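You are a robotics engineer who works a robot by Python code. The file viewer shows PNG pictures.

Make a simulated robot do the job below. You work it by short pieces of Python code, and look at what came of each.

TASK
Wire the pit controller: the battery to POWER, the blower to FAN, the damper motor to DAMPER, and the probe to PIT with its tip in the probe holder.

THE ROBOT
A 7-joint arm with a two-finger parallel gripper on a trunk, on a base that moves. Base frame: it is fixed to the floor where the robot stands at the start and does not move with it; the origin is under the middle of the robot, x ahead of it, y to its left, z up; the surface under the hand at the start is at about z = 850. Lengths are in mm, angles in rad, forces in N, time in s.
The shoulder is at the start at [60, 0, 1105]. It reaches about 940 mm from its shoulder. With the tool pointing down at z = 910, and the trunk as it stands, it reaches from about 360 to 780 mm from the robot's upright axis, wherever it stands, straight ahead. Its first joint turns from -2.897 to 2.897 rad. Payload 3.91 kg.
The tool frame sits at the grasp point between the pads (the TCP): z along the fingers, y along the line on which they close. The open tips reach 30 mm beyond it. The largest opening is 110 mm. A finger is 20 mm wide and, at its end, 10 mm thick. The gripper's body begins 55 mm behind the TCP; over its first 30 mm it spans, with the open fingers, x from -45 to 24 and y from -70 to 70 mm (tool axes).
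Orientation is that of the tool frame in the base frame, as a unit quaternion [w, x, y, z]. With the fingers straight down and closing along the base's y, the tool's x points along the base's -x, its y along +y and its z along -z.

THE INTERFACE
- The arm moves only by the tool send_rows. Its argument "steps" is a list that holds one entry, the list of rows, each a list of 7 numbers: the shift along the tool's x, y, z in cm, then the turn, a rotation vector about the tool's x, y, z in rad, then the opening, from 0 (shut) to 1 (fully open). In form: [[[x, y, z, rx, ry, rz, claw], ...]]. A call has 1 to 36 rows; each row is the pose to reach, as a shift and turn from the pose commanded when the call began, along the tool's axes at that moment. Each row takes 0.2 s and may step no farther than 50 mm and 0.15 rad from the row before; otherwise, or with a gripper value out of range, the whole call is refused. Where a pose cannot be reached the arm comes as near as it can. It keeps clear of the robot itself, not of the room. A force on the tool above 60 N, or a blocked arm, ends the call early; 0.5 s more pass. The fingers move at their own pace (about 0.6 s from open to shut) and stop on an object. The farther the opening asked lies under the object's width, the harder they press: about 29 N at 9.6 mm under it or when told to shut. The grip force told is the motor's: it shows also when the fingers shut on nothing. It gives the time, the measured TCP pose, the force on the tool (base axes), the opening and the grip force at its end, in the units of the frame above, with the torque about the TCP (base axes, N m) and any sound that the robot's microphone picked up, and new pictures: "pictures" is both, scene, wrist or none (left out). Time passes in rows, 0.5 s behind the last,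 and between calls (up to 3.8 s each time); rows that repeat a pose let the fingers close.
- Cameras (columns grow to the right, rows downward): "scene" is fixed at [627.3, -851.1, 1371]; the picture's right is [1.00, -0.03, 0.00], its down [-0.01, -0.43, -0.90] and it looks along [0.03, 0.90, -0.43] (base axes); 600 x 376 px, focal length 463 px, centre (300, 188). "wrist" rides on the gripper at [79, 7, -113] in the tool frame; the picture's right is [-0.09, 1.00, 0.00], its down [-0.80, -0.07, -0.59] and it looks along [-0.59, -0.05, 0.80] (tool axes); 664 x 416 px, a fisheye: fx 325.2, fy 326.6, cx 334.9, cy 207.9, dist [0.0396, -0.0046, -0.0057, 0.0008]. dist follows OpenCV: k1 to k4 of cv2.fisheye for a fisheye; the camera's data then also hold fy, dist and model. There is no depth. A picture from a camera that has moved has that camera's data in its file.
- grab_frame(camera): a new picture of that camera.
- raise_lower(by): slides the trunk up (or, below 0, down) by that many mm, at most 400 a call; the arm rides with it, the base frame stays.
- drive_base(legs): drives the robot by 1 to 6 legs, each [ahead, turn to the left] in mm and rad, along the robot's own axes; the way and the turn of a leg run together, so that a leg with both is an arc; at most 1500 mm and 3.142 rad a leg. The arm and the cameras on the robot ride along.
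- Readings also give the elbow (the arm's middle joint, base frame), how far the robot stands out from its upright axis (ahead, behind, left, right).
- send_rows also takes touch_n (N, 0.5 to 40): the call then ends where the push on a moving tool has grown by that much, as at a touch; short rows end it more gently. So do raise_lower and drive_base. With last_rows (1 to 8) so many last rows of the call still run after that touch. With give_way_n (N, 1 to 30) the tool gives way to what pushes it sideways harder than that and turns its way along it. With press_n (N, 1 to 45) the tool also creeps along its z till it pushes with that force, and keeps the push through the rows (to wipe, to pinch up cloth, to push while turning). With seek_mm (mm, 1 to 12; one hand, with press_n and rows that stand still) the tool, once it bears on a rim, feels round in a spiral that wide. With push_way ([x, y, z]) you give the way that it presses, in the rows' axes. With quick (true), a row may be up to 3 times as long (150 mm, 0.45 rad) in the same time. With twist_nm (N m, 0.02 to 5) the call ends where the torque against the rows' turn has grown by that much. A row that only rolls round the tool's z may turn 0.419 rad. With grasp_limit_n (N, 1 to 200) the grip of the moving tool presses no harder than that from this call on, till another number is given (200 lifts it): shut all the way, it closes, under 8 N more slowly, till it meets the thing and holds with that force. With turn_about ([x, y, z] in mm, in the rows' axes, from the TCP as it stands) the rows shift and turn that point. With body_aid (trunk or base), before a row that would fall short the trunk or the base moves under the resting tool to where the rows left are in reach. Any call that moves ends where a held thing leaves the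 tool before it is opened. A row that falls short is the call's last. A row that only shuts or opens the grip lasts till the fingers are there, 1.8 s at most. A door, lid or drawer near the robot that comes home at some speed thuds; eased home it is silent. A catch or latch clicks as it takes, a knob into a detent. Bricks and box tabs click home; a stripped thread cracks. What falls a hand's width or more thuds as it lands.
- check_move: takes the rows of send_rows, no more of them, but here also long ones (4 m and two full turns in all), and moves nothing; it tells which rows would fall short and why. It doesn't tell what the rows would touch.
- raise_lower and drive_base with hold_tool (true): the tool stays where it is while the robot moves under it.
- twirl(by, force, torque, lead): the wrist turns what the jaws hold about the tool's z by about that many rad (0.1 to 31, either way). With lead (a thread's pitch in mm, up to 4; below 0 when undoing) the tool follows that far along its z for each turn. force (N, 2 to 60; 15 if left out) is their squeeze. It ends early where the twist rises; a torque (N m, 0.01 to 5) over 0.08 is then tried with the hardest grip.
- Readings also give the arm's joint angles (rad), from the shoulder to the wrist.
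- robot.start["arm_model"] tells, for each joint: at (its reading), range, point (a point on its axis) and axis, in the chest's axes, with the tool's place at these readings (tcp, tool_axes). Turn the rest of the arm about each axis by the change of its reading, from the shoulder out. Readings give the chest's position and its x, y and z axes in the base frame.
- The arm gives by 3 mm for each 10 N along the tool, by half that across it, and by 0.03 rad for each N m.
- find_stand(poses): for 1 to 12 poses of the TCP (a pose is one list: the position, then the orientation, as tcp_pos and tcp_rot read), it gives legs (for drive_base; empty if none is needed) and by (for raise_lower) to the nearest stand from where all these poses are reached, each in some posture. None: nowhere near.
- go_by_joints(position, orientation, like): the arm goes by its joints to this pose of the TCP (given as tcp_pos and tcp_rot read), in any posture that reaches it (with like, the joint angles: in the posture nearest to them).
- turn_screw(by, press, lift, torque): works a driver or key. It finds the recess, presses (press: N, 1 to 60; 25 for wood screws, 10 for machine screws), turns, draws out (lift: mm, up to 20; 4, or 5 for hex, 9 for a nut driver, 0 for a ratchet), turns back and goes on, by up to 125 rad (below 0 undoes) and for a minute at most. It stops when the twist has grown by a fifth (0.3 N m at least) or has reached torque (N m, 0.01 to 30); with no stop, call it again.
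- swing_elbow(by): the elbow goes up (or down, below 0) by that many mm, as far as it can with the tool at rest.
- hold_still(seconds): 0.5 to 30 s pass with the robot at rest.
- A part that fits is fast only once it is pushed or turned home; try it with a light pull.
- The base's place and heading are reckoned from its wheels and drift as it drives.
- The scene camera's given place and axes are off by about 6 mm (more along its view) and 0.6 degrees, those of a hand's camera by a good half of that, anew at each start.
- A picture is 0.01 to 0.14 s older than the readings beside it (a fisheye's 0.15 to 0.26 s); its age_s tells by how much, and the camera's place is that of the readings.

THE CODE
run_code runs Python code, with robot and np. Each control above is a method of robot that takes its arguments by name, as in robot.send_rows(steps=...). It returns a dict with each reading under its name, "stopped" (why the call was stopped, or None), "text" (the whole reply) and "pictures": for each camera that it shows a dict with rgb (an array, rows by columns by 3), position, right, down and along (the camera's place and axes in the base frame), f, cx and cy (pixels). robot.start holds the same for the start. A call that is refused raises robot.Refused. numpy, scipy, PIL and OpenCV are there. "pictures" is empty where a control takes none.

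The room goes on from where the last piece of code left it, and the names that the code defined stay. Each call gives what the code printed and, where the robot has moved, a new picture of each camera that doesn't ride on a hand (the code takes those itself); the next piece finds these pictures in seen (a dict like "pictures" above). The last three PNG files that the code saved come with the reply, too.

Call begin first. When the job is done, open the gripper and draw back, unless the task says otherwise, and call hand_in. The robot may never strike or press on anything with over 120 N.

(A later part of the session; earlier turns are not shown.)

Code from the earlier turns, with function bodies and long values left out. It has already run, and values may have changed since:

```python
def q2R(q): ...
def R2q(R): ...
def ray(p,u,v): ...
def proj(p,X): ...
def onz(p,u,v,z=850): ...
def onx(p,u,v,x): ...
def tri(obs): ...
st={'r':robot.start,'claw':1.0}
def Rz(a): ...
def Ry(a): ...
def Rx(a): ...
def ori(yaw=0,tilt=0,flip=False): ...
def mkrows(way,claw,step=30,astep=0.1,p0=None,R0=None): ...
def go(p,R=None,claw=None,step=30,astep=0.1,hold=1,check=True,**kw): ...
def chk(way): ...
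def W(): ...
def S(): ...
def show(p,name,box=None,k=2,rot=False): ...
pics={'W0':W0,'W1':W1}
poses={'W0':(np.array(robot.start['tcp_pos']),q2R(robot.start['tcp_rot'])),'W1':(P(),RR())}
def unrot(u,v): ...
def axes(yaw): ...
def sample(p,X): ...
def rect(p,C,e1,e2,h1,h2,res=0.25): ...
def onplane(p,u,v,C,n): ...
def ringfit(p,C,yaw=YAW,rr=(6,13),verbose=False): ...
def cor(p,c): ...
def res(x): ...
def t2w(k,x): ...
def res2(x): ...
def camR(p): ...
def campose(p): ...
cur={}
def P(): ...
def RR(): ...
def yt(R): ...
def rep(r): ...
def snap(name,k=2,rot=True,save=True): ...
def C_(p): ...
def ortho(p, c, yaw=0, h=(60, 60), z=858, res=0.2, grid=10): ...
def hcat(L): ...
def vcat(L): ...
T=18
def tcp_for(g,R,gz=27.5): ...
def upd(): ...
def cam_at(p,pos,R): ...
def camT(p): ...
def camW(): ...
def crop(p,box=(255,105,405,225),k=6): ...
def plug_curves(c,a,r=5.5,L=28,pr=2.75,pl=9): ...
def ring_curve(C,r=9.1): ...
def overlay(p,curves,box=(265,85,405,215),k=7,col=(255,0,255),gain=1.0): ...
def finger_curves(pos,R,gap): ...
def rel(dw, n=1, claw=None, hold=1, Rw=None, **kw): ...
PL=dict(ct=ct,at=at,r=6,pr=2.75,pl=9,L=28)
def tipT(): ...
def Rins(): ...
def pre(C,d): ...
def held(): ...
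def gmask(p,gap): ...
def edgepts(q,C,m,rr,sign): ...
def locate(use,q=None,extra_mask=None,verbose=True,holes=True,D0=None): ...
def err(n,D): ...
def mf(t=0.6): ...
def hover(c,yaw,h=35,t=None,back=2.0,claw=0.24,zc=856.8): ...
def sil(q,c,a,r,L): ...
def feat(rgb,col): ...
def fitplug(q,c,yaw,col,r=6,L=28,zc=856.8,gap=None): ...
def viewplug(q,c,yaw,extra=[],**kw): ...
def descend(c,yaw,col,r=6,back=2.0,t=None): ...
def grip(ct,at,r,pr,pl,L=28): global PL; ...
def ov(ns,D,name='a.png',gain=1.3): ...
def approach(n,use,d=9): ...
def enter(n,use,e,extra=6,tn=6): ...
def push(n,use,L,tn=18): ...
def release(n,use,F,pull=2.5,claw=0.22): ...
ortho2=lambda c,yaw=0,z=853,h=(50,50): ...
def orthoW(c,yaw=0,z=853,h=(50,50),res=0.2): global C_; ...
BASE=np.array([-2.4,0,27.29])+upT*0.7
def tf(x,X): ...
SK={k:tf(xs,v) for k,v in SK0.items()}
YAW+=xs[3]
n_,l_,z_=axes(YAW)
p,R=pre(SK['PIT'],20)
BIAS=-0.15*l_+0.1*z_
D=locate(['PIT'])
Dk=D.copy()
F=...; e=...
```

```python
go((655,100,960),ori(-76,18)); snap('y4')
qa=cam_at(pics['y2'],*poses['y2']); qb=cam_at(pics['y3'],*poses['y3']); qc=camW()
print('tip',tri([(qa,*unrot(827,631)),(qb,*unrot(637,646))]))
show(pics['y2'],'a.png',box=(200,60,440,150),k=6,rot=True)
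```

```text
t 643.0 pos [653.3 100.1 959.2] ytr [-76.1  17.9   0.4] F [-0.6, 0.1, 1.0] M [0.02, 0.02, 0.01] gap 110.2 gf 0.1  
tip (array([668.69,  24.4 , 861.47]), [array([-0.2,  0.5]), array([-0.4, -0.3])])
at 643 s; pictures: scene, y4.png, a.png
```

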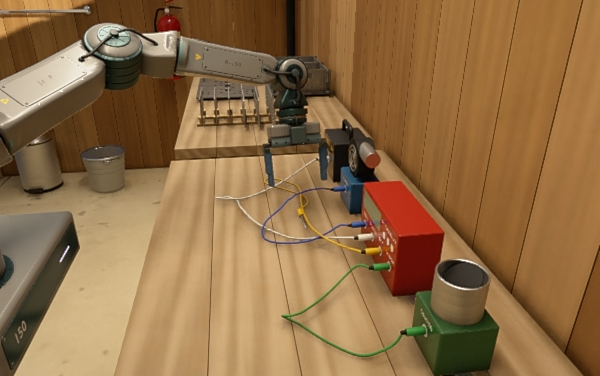

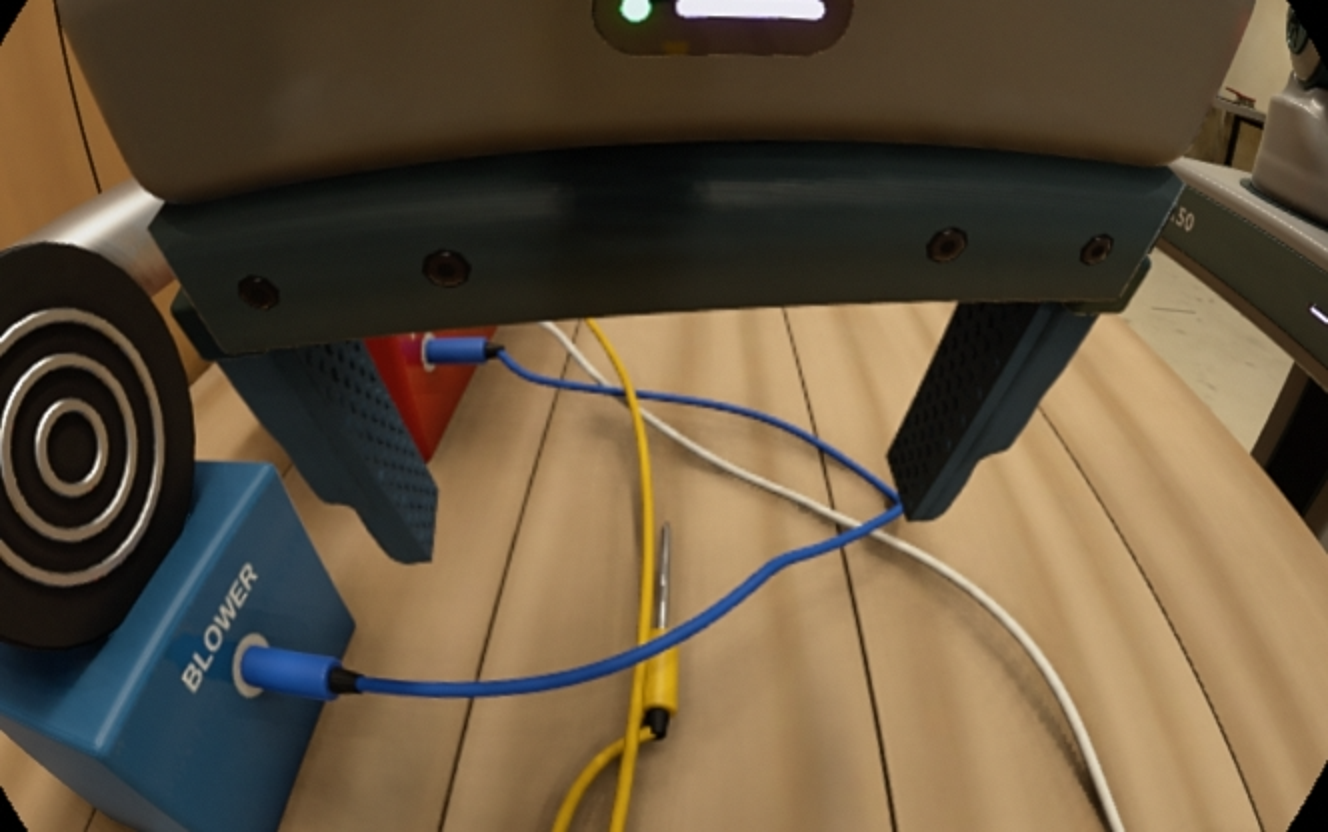

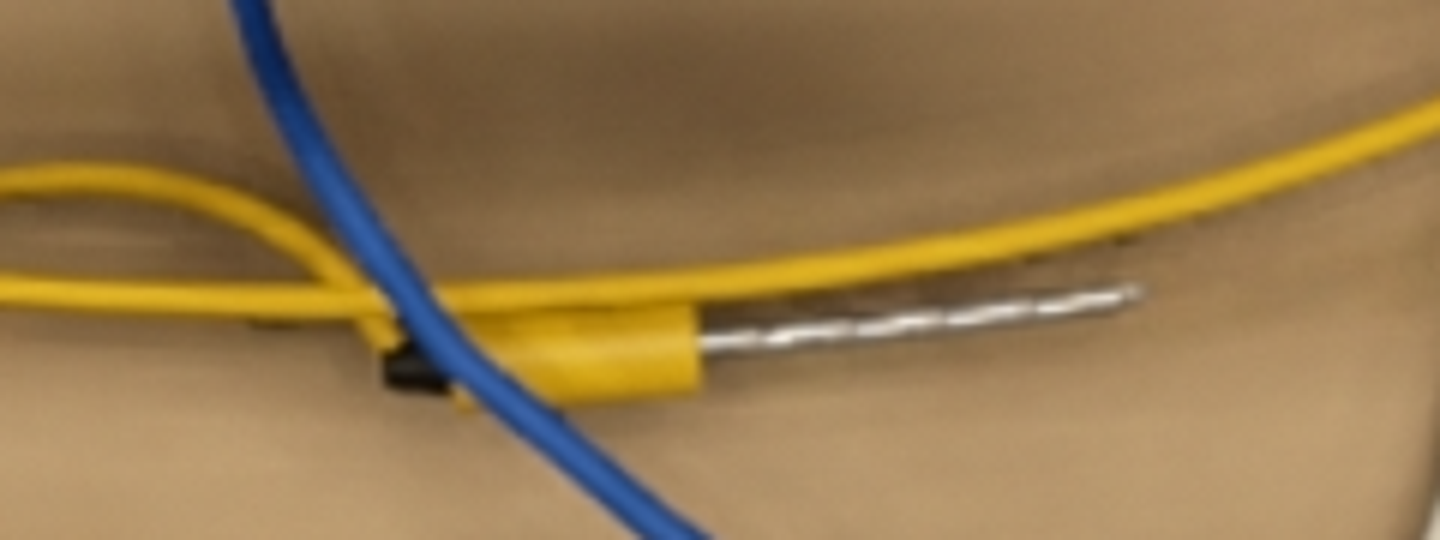

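```python
def za(u,v): return (440-(u+.5)/6)-.5,(150-(v+.5)/6)-.5
print('tip',tri([(qa,*za(1145,291)),(qb,*unrot(637,645)),(qc,*unrot(666,521))]))
cp,yp=fitplug(qa,(662,89),-83,'yellow',gap=110); print(cp,yp)
print('ortho root/tip',onz(qa,*za(700,343),856.8),onz(qa,*za(1145,291),856.8),onz(qc,*unrot(666,521),856.8),onz(qb,*unrot(637,645),856.8))
def curve3(q1,pts1,q2,pts2):
    p2=np.array([unrot(*x) for x in pts2]); t=np.linspace(0,len(p2)-1,400); p2=np.stack([np.interp(t,range(len(p2)),p2[:,i]) for i in(0,1)],1)
    for x in pts1:
        X=np.array([onz(q1,*unrot(*x),z) for z in np.arange(851,905,0.5)]); d=np.linalg.norm(proj(q2,X)[:,None]-p2[None],axis=2).min(1)
        print(X[d.argmin()].round(1),round(d.min(),1),end=' | ')
    print()
print('yellow'); curve3(qa,[(500,631),(600,632),(680,626),(760,616),(830,602),(900,580),(990,540)],qc,[(620,831),(632,740),(643,640),(649,560),(645,470),(632,400),(610,350),(592,321)])
print('blue'); curve3(qa,[(527,520),(555,590),(590,640),(640,683),(700,732),(760,793)],qc,[(360,685),(450,690),(540,683),(620,662),(690,628),(745,588),(780,562),(840,540),(902,510)])
```

```text
tip (array([669.13,  23.28, 860.11]), [array([-0.1, -0.6]), array([-0.2, -0.5]), array([0.8, 0.7])])
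[664.41  89.55 856.8 ] -92.80324479910857
ortho root/tip [664.28  75.55 856.8 ] [670.69  22.4  856.8 ] [669.01  20.63 856.8 ] [669.93  20.58 856.8 ]
yellow
[661.6 135.8 872.5] 0.2 | [664.9 102.9 868. ] 0.2 | [666.8  76.4 871.5] 0.2 | [670.4  49.8 872. ] 0.2 | [675.5  25.2 871.5] 0.1 | [681.9  -0.1 874.5] 0.2 | [694.3 -36.5 879. ] 0.1 | 
blue
[689.3 125.1 900.5] 0.1 | [667.3 114.  899. ] 0.1 | [652.5 102.5 899. ] 0.3 | [641.5  87.9 895. ] 0.3 | [628.4  70.7 892. ] 0.1 | [611.6  53.1 884. ] 0.1 |
at 643 s; pictures: none, as the robot has not moved
```

```python
yp=-84.0; ap,lp,_=axes(yp); cp=np.array([663.2,89.5,856.8]); R=ori(yp,T)
g0=cp+ap*84
go(tcp_for(g0-lp*18,R)+[0,0,60],R,claw=0.19,step=12,hold=3)
go(tcp_for(g0-lp*18,R)+[0,0,2.5],R,step=5,touch_n=4); snap('y5')
```

```text
t 645.7 pos [655.1  11.7 943.3] ytr [-83.8  17.9  -0.1] F [0.5, 0.3, -0.4] M [0.01, 0.02, 0.04] gap 20.7 gf 0.0  ['mean force: [0.04, 0.01, 0.06]']
t 648.6 pos [652.2  12.8 884.7] ytr [-84.3  17.9  -0.1] F [-0.5, -0.2, 0.8] M [-0.01, 0.01, -0.03] gap 20.7 gf 0.0
at 649 s; pictures: scene, y5.png
```

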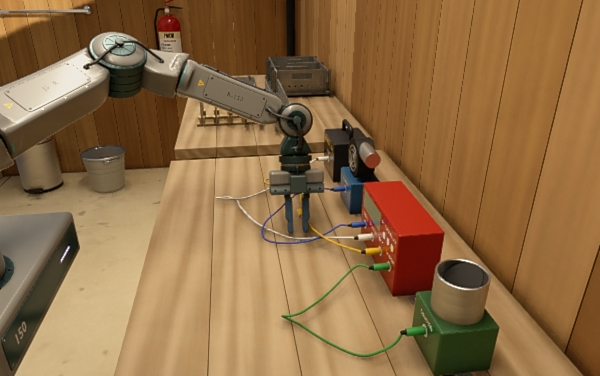

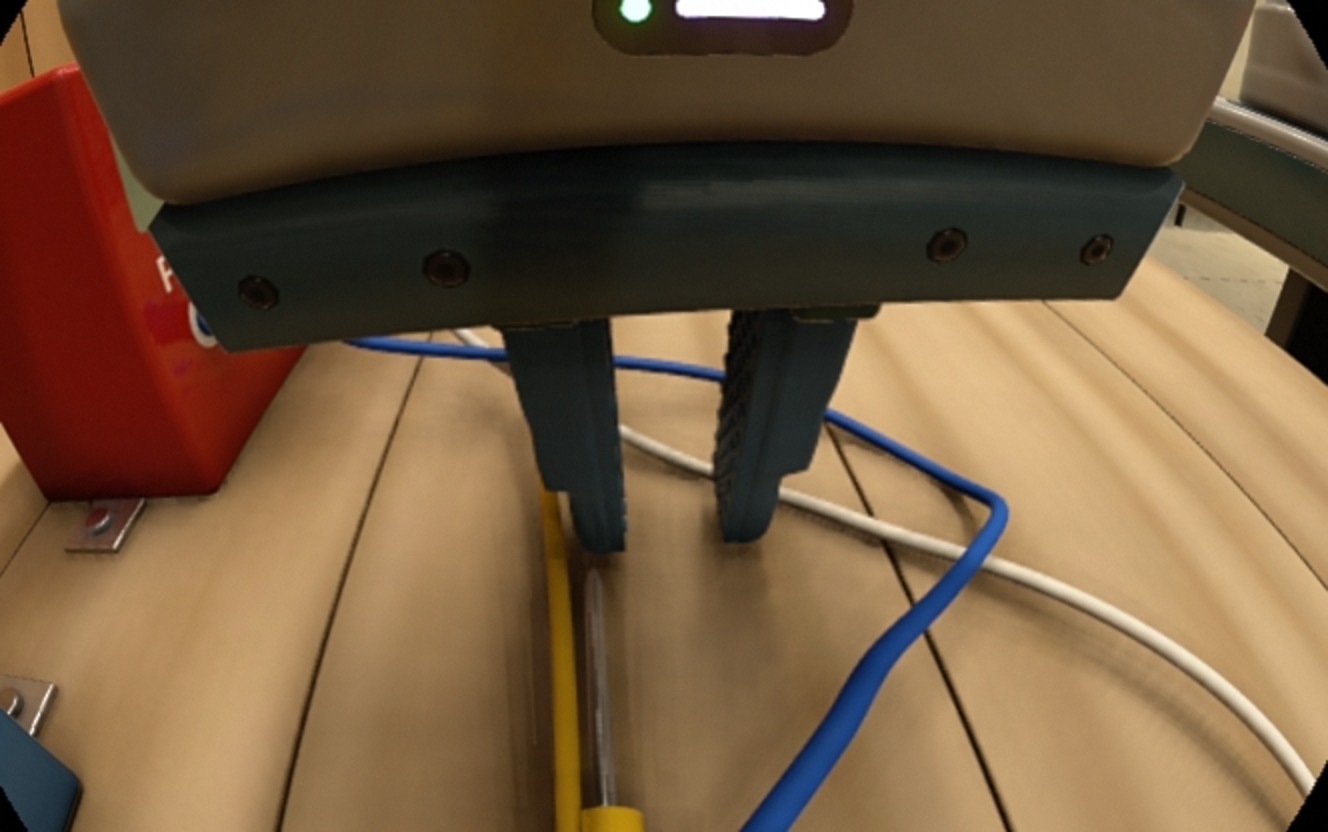

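```python
rel(lp*19,n=10,touch_n=4); snap('y6')
q=camW(); tip=onz(q,*unrot(660,565),857); print(tip)
```

```text
t 651.8 pos [670.9  14.4 885.5] ytr [-84.3  17.9  -0.1] F [-0.6, 0.3, 0.5] M [0.01, -0.05, -0.01] gap 20.7 gf 0.1  
[673.86  21.31 857.  ]
at 652 s; pictures: scene, y6.png
```

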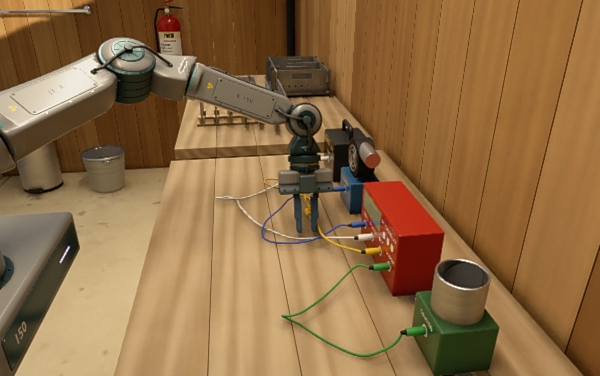

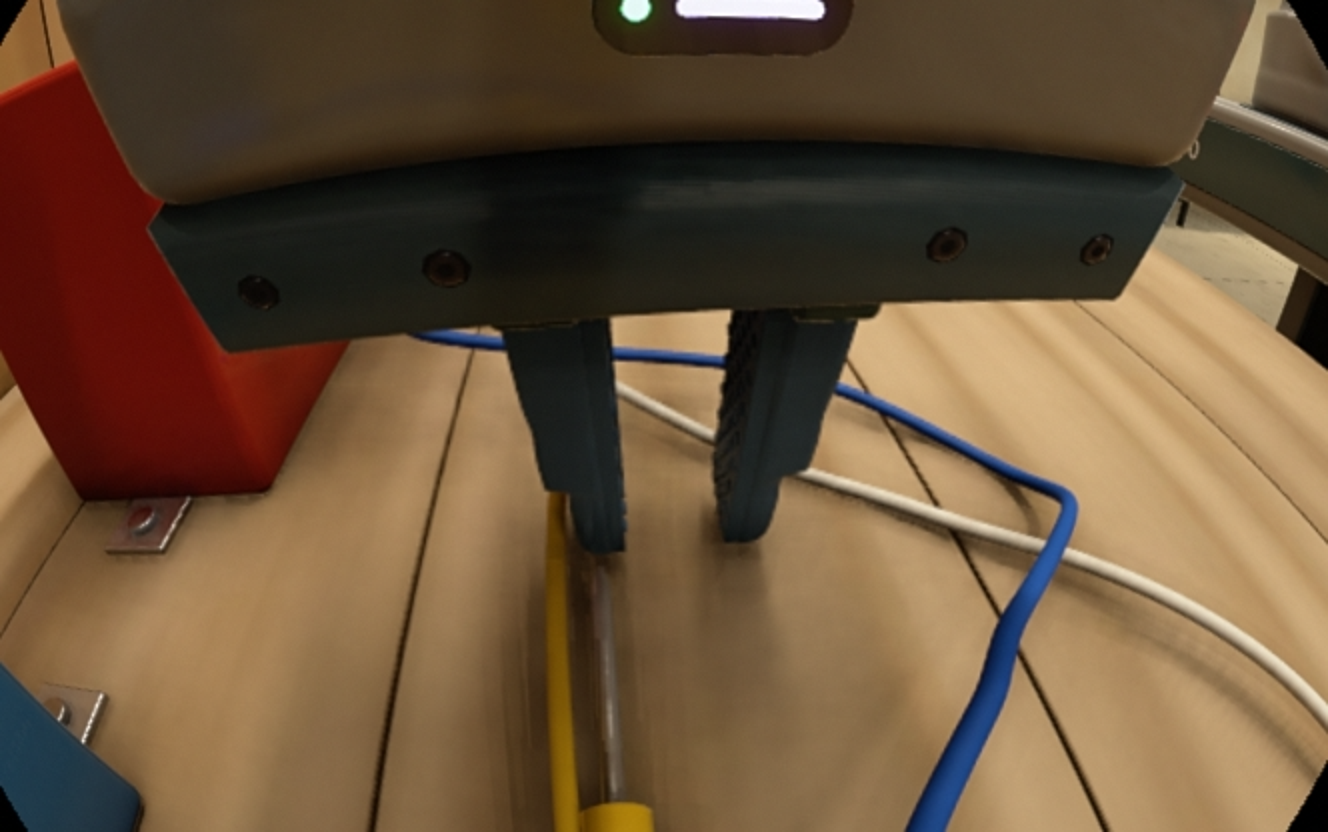

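```python
rel(-lp*19,n=10)
rel([0,0,70],n=7)
go((690,5,950),ori(-72,0),claw=0.18,astep=0.08); snap('y7')
go((680,60,975),ori(-10,0),claw=1.0,astep=0.08); snap('y8')
```

```text
t 654.6 pos [652.7  13.5 884.5] ytr [-84.3  17.9  -0.1] F [-0.2, -0.1, 0.3] M [-0.03, 0.02, -0.02] gap 20.7 gf 0.1  
t 656.4 pos [653.   12.3 956.4] ytr [-84.3  17.9  -0.1] F [-0.6, -0.3, 1.2] M [0.02, 0.02, -0.01] gap 20.7 gf 0.1  
t 657.8 pos [690.4   5.8 949.8] ytr [-72.2   0.3  -0. ] F [-0.2, 0.2, -0.9] M [-0.05, -0.01, -0.02] gap 20.7 gf 0.0  
t 661.7 pos [678.8  60.5 975. ] ytr [-9.9  0.  -0.1] F [0.2, 0.2, 0.2] M [0.0, -0.01, -0.01] gap 109.9 gf 0.0
at 662 s; pictures: scene, y7.png, y8.png
```

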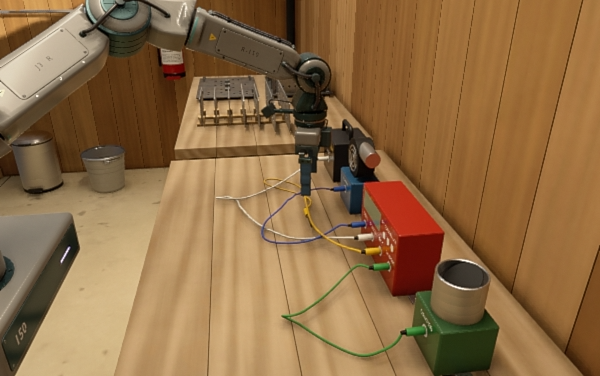

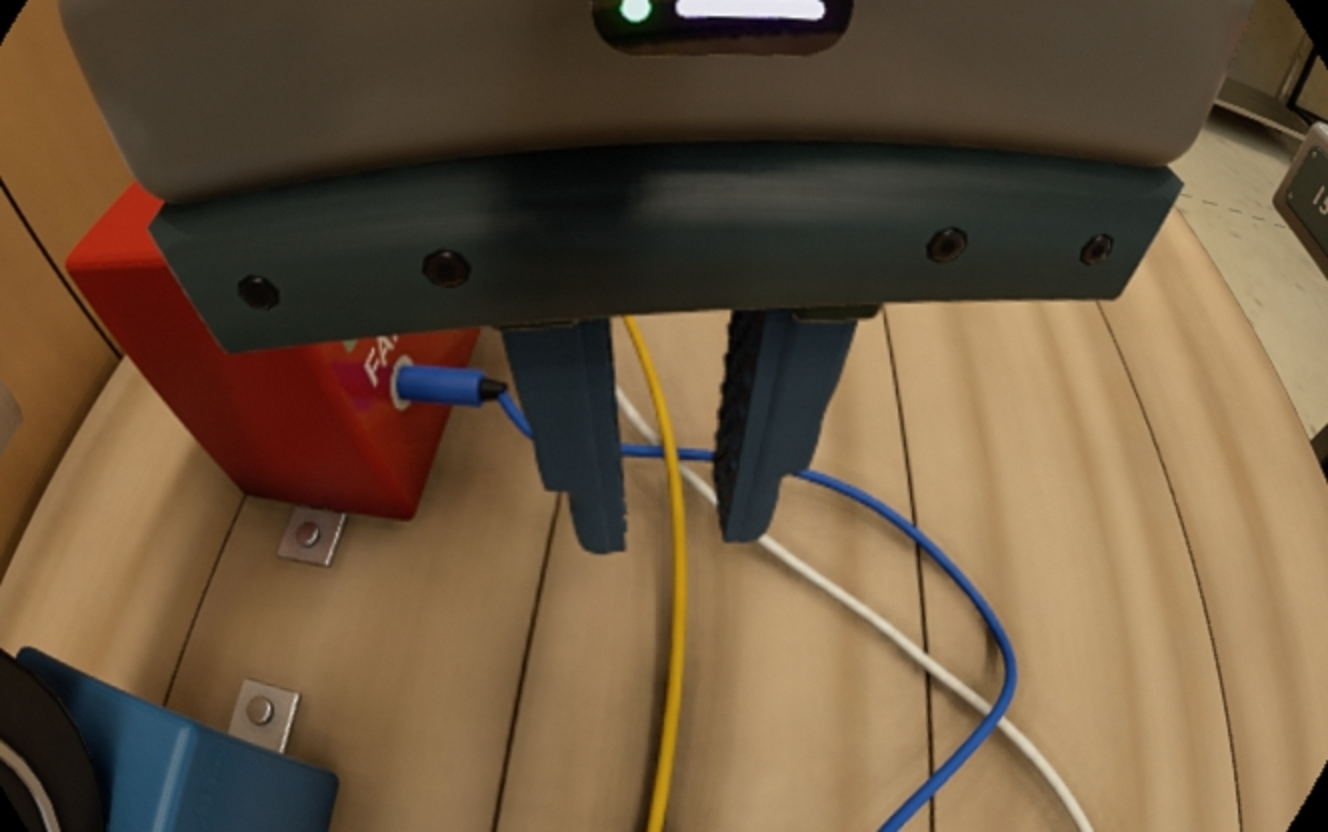

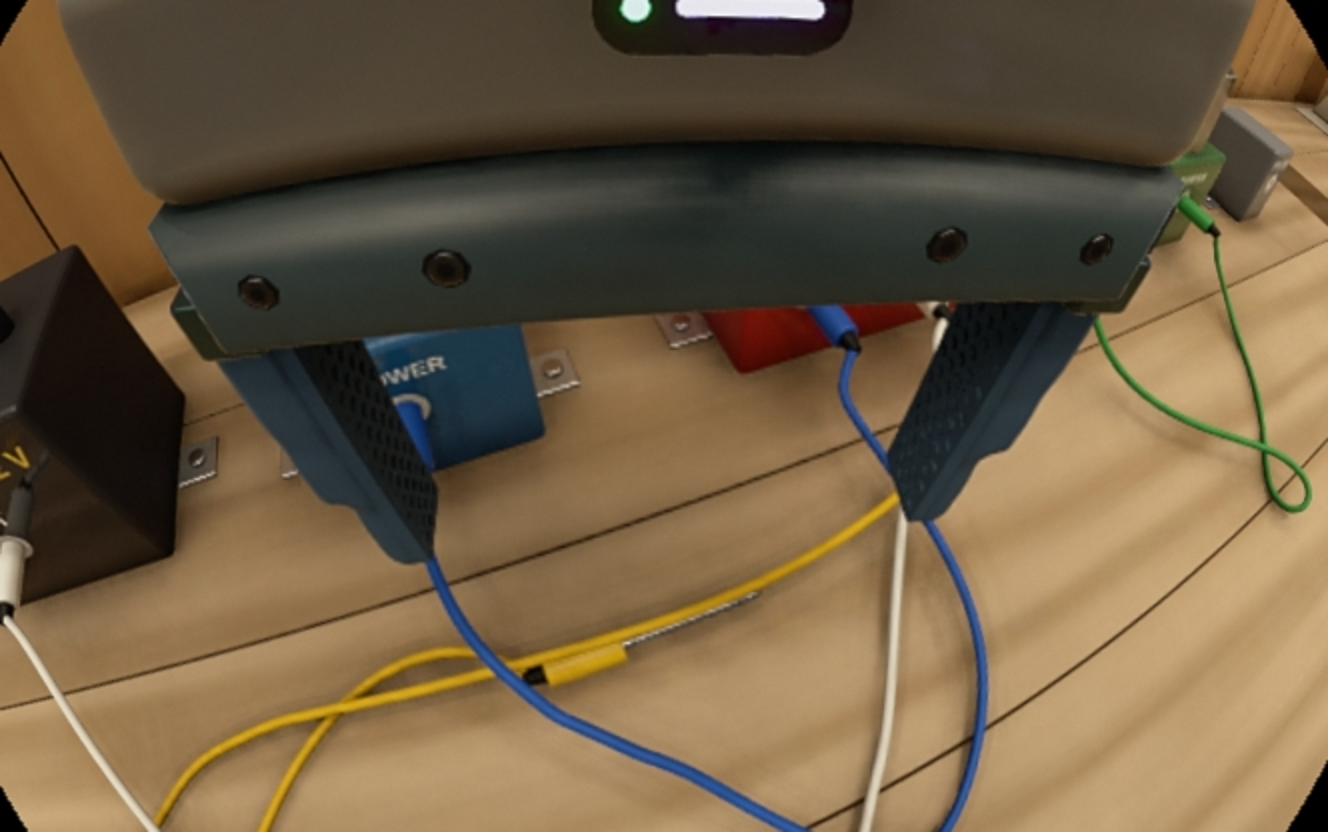

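```python
qa=cam_at(pics['y8'],*poses['y8']); qc=cam_at(pics['y7'],*poses['y7'])
curve3(qa,[(760,583),(800,563),(840,538),(885,504)],qc,[(655,831),(670,720),(679,620),(678,520),(668,440),(650,370),(628,317)])
print(onz(qa,*unrot(760,595),857),onz(qa,*unrot(585,664),857))
```

```text
[683.8  24.6 866. ] 0.2 | [686.2   8.7 868. ] 0.2 | [690.   -8.1 871. ] 0.3 | [695.8 -28.2 876. ] 0.3 | 
[682.48  23.74 857.  ] [673.98  90.57 857.  ]
at 662 s; pictures: none, as the robot has not moved
```

```python
go((685,0,960),ori(-77,0),claw=0.17,astep=0.08)
go((688.5,-3,892),ori(-77,0),step=6,touch_n=5)
rel([0,0,0],claw=0.0,hold=6,grasp_limit_n=12)
if st['r']['finger_gap']>1.5:
    rel([-2,-8,28],n=7)
    go((645,-40,922),ori(-62,0),step=4,astep=0.03,touch_n=4)
snap('y9')
show(S(),'s.png',box=(200,130,420,295),k=5)
```

```text
t 665.6 pos [685.9  -0.9 959.8] ytr [-76.7  -0.3   0. ] F [-0.5, -1.0, -0.2] M [0.0, -0.03, -0.01] gap 19.0 gf 0.0  
t 668.7 pos [688.1  -2.4 891.5] ytr [-77.2  -0.3   0.1] F [0.3, -0.3, -0.3] M [0.02, 0.0, -0.03] gap 19.0 gf 0.1  
t 671.1 pos [688.   -2.9 891.5] ytr [-77.2   0.2  -0.2] F [0.8, -1.1, -0.2] M [0.03, 0.02, 0.02] gap 3.7 gf 12.5  ['mean force: [-0.11, 0.05, -0.08]']
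t 673.0 pos [686.1  -9.8 918.8] ytr [-77.2   0.1  -0.1] F [0.4, -0.4, 0.4] M [-0.02, 0.03, 0.0] gap 3.7 gf 12.4  
t 676.5 pos [644.3 -40.  923.3] ytr [-61.6   0.1   0.1] F [-0.3, 0.1, -0.4] M [0.0, -0.01, -0.03] gap 3.7 gf 12.6
at 677 s; pictures: scene, y9.png, s.png
```

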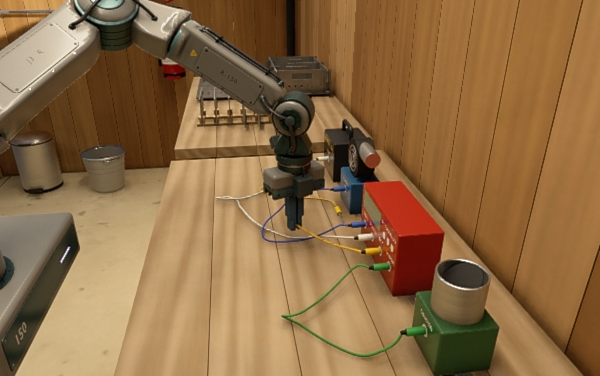

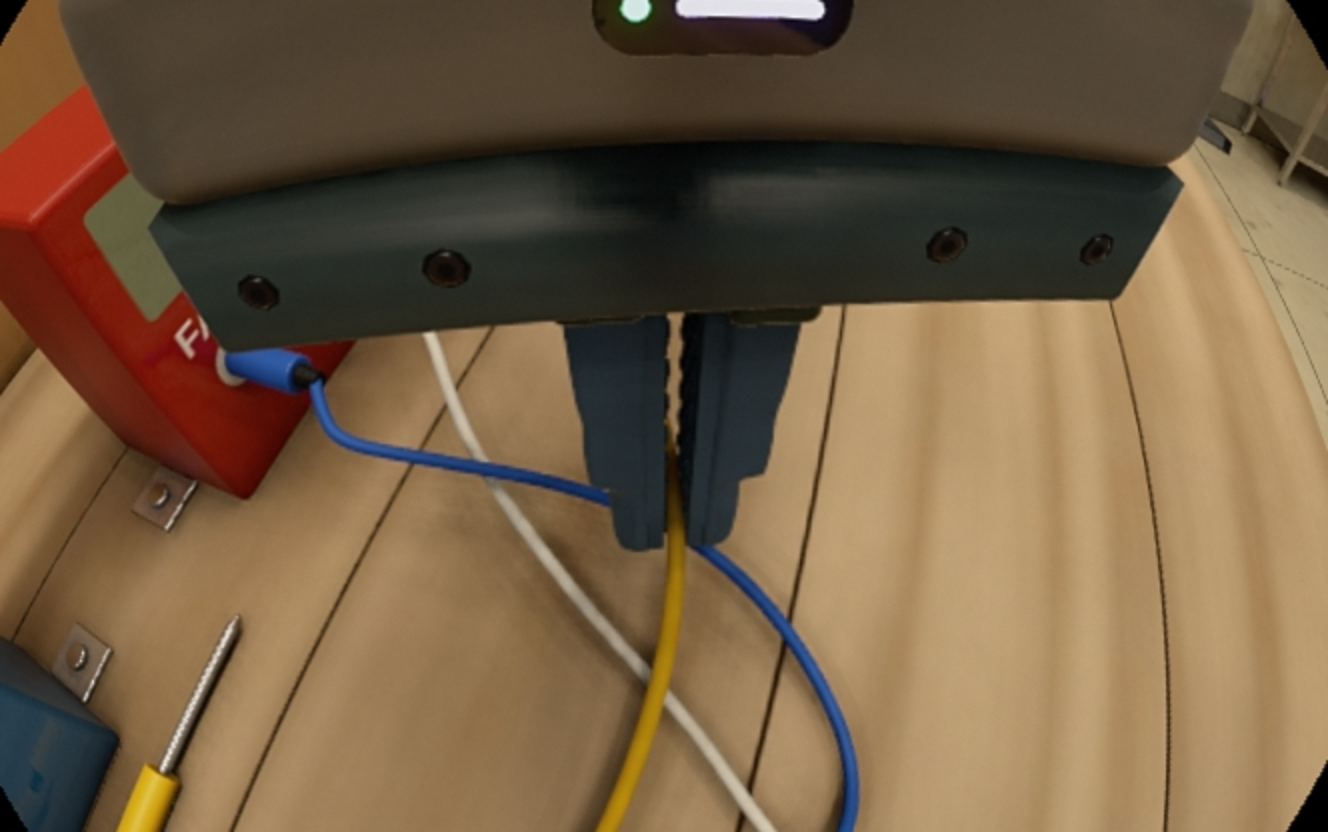

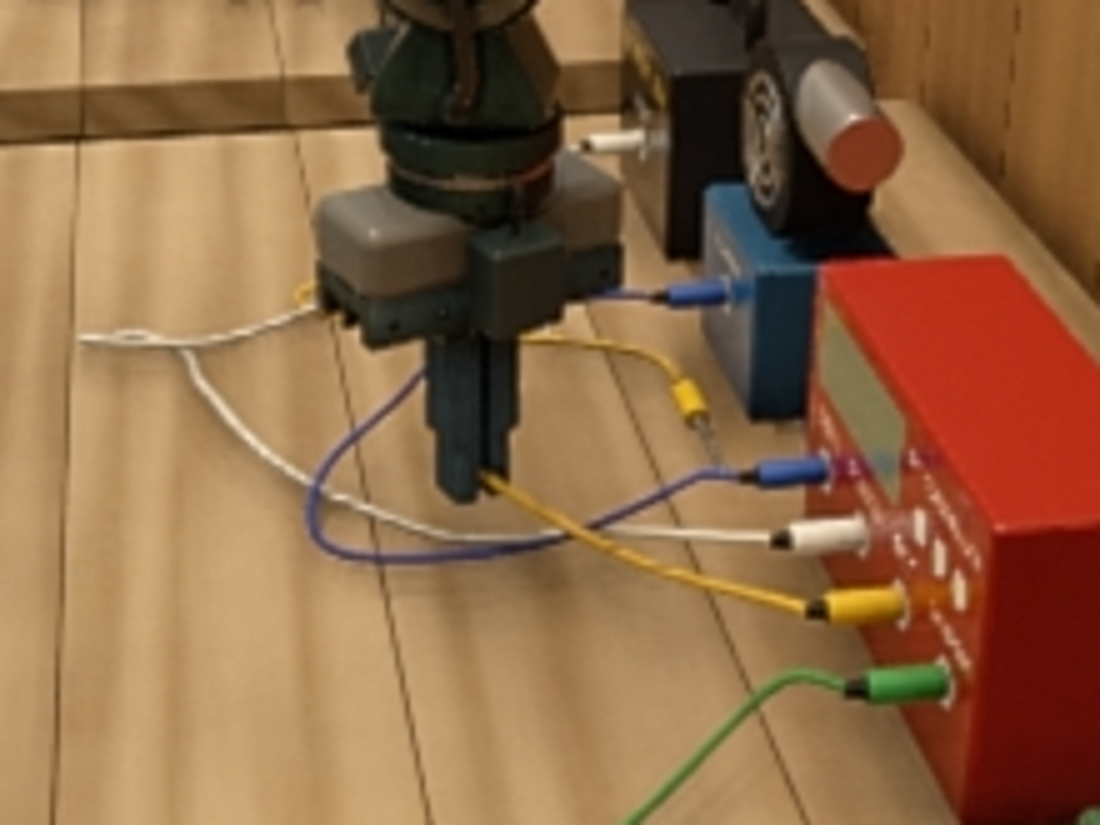

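```python
go((640,-130,935),ori(-20,0),step=6,astep=0.05,touch_n=4)
go((668,-222,925),ori(10,0),step=6,astep=0.05,touch_n=4)
go((668,-222,903),None,step=6,touch_n=4)
show(S(),'s0.png',box=(200,130,440,350),k=4)
rel([0,0,0],claw=0.15,hold=4)
rel([0,0,80],n=6)
go((650,30,1000),ori(-10,0),claw=1.0); snap('y10')
```

```text
t 681.3 pos [ 640.2 -131.5  933.6] ytr [-20.1   0.    0.2] F [0.0, 0.6, 0.7] M [-0.02, -0.02, -0.02] gap 3.7 gf 12.8  
t 685.6 pos [ 668.2 -221.2  925.1] ytr [ 9.7 -0.1  0.1] F [0.1, 0.2, 0.6] M [-0.01, 0.01, -0.03] gap 3.7 gf 12.6  
t 686.8 pos [ 668.9 -222.8  903.7] ytr [ 9.6 -0.2  0. ] F [-0.5, -0.5, 0.5] M [-0.03, -0.01, 0.02] gap 3.7 gf 12.5  
t 688.2 pos [ 668.7 -222.7  903.9] ytr [ 9.6 -0.2  0. ] F [-0.7, 0.1, -0.1] M [-0.02, -0.01, 0.0] gap 16.7 gf 0.0  ['mean force: [-0.29, -0.13, 0.12]']
t 689.8 pos [ 668.  -222.   984.9] ytr [ 9.7 -0.2  0.1] F [1.0, 0.3, -0.6] M [0.02, 0.03, -0.04] gap 16.6 gf 0.4  
t 692.1 pos [648.6  31.3 998.4] ytr [-9.7 -0.  -0.4] F [-0.4, 0.1, -0.1] M [0.01, -0.02, -0.01] gap 109.6 gf 0.1
at 693 s; pictures: scene, s0.png, y10.png
```

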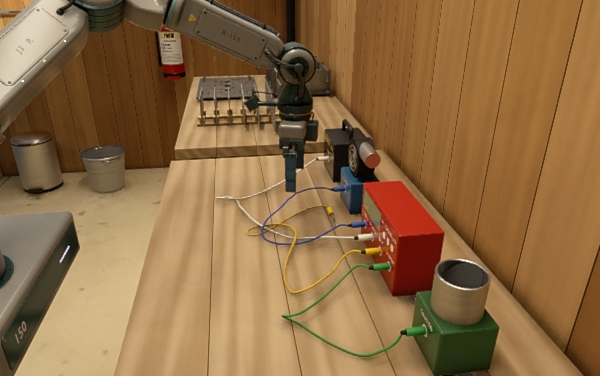

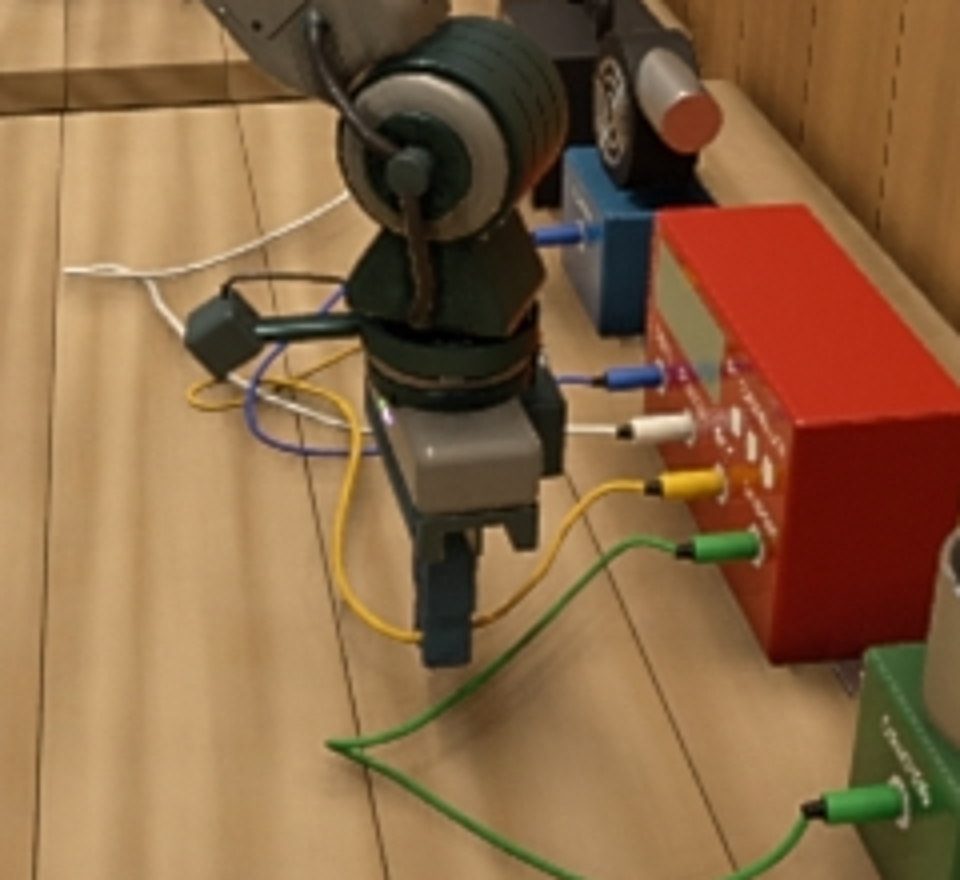

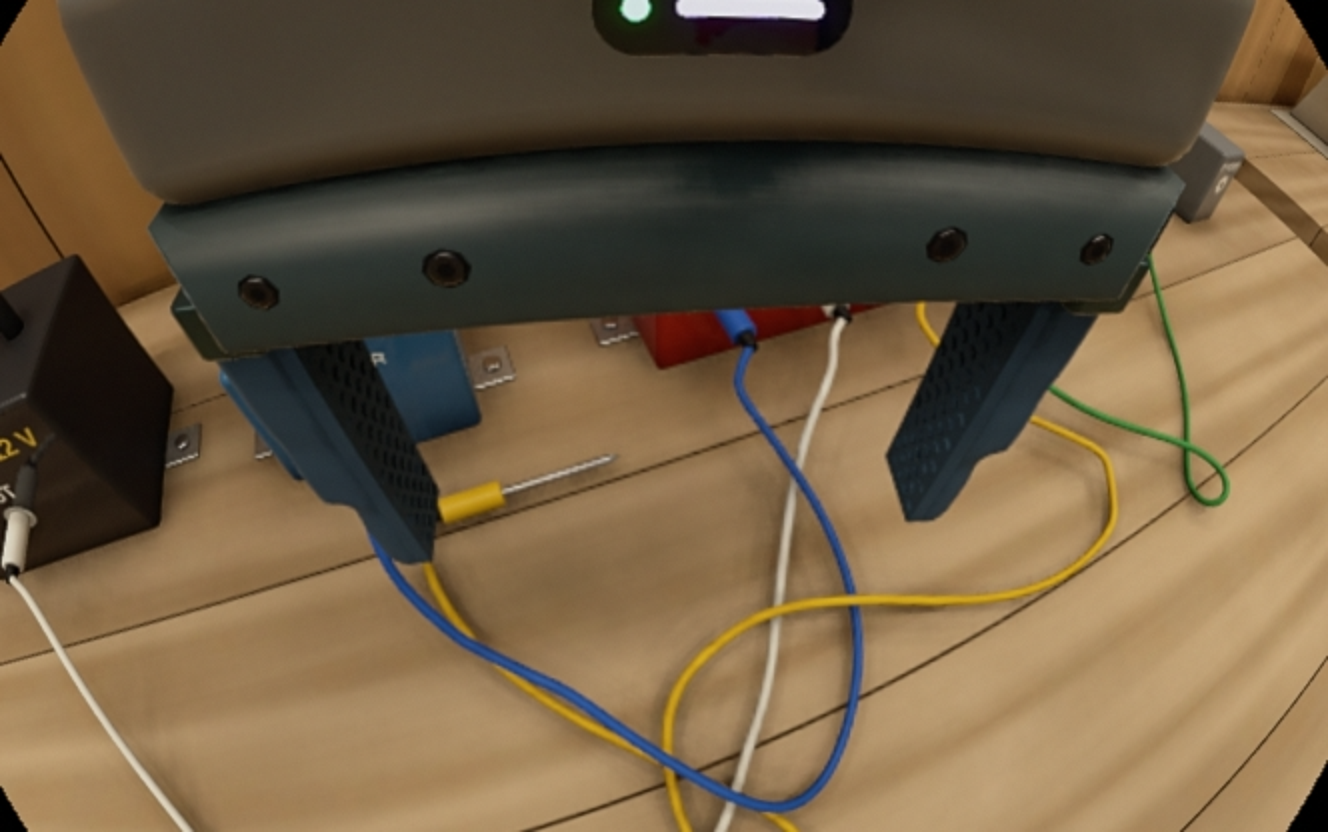

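```python
go((575,25,975),ori(0,0)); snap('y11')
show(cur['w'],'a.png',box=(230,30,470,200),k=6,rot=True)
go((640,40,985),ori(-80,5),astep=0.08); snap('y12')
```

```text
t 693.7 pos [575.4  25.4 973.7] ytr [-0.3  0.1  0.1] F [0.1, -0.1, -0.3] M [0.0, 0.07, -0.02] gap 109.6 gf 0.0  
t 698.4 pos [639.5  40.3 985.4] ytr [-79.8   4.9  -0.2] F [0.2, -0.5, -0.5] M [-0.02, 0.01, 0.01] gap 109.6 gf 0.0
at 699 s; pictures: scene, y11.png, a.png, y12.png
```

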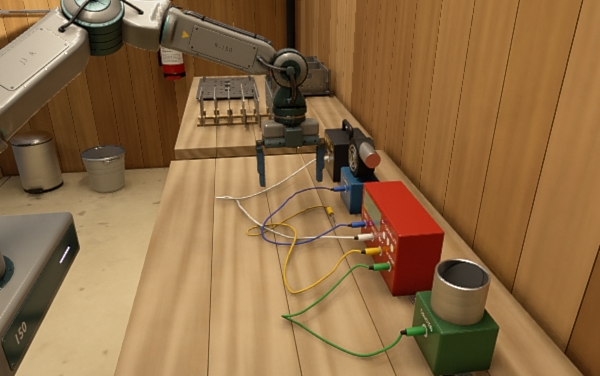

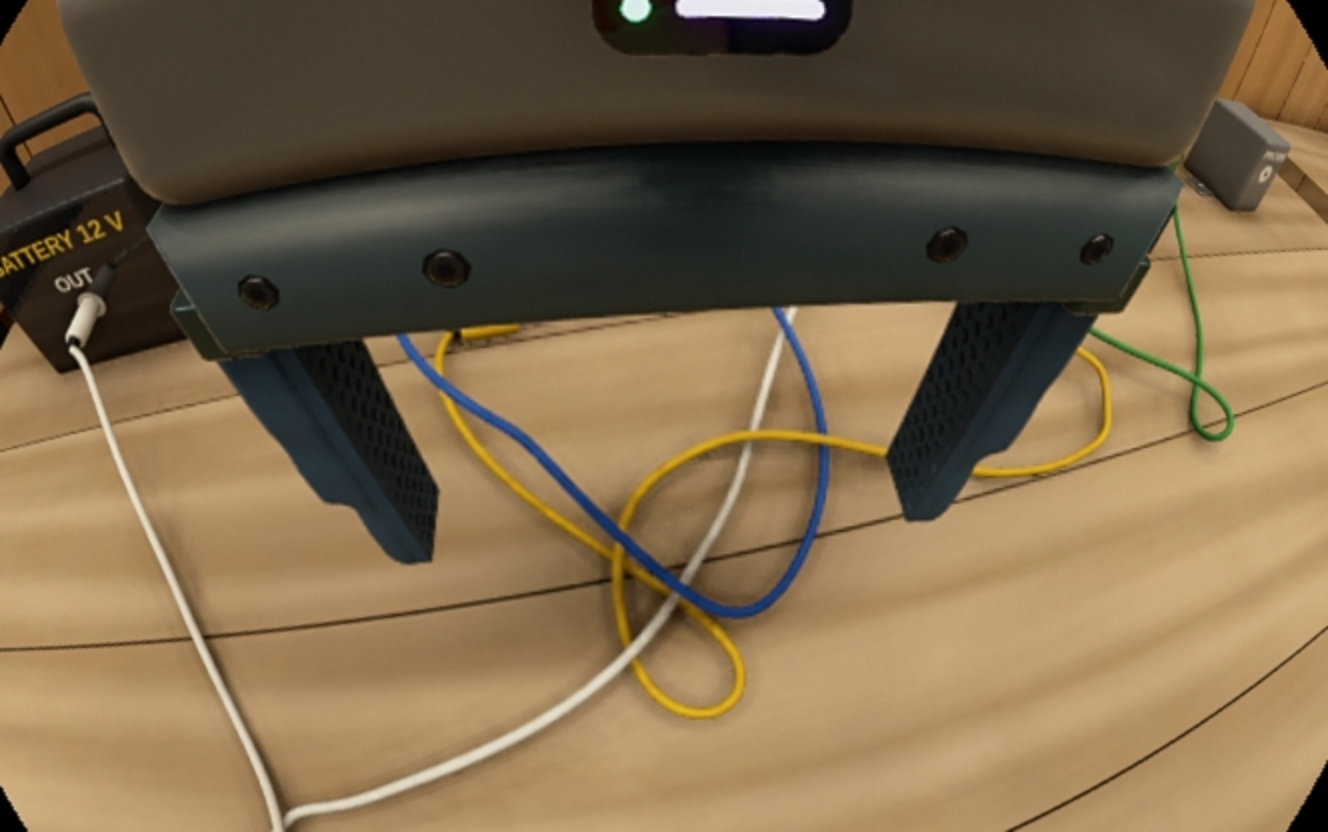

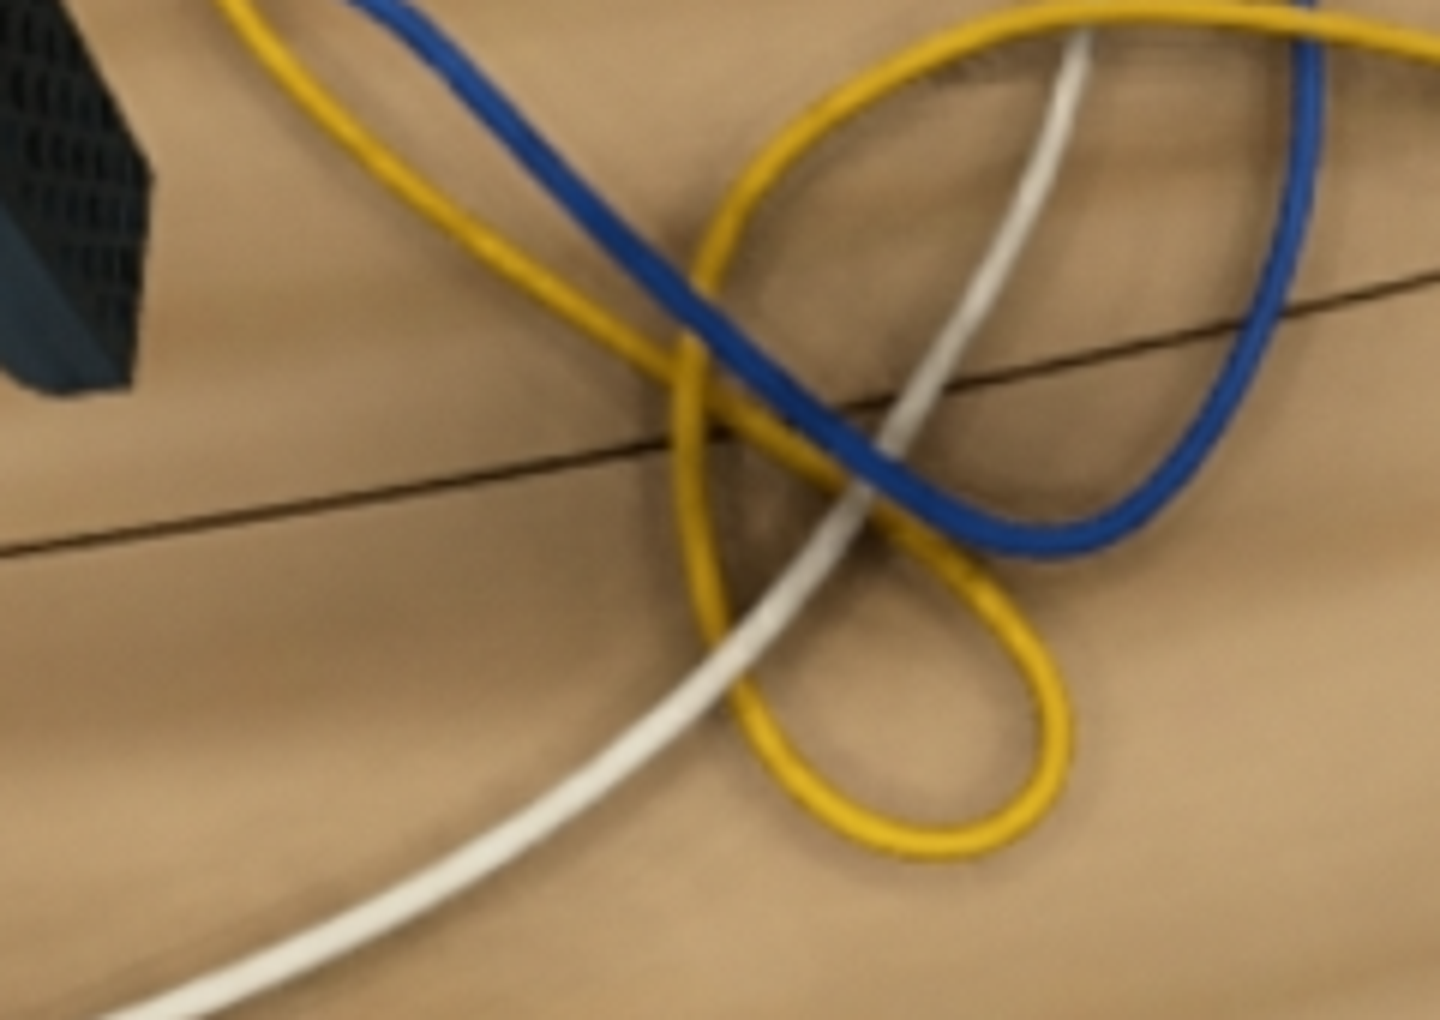

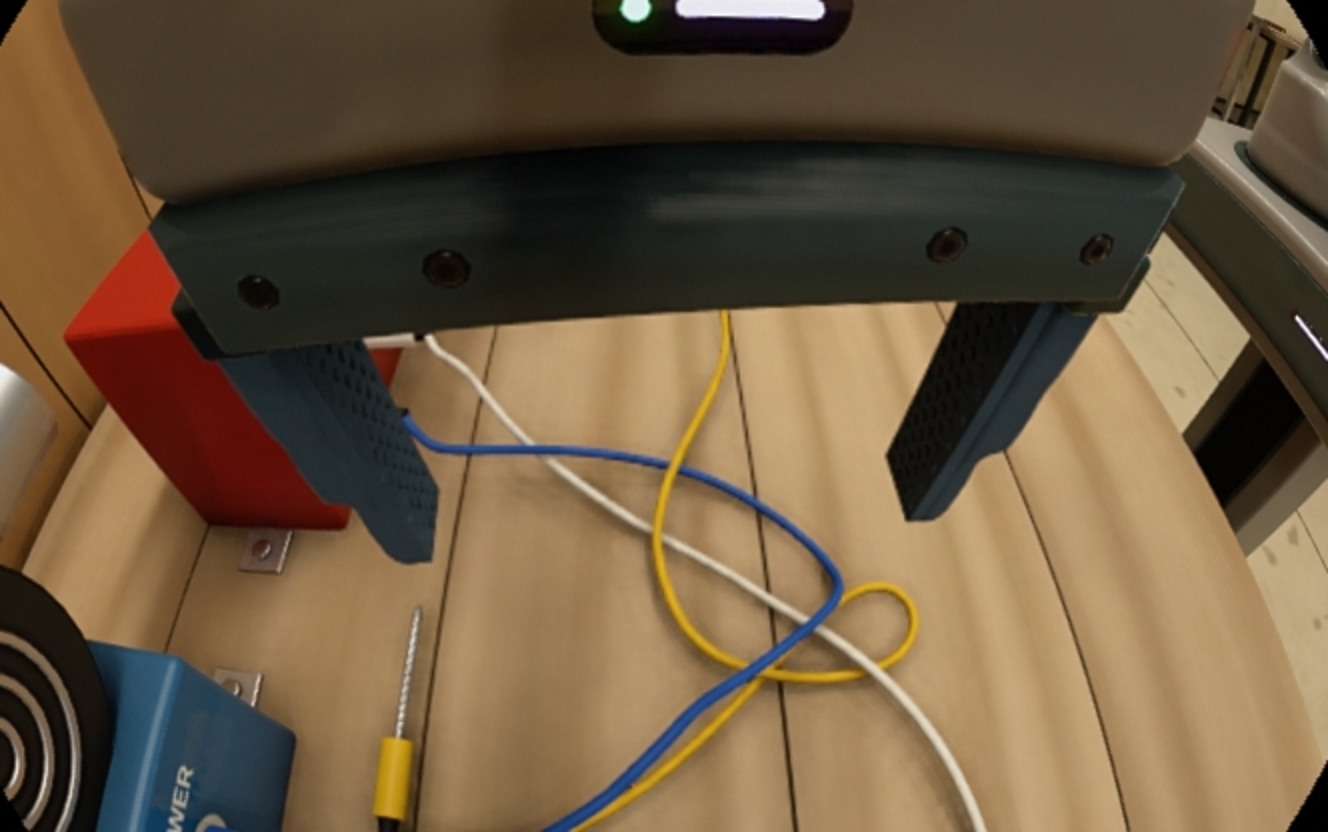

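```python
qb=camW()
go((660,70,985),ori(-20,0),astep=0.08)
go((705,95,965),ori(5,5),claw=1.0); snap('y13'); qa=camW()
orthoW((700,100),z=854,h=(60,60)).save('a.png')
q4=cam_at(pics['g4'],*poses['g4']); print('table corner',onz(q4,*unrot(1232,312),851),onz(q4,*unrot(1150,257),851))
```

```text
t 702.1 pos [660.8  69.5 984.9] ytr [-20.1  -0.1  -0.1] F [1.0, -0.4, 0.1] M [0.02, -0.03, -0.03] gap 109.6 gf 0.0  
t 703.5 pos [704.7  96.1 965.5] ytr [5.  5.3 0. ] F [0.6, -0.1, 0.5] M [0.02, 0.02, 0.0] gap 109.6 gf 0.0  
table corner [ 430.91 -749.52  851.  ] [ 495.15 -747.13  851.  ]
at 704 s; pictures: scene, y13.png, a.png
```

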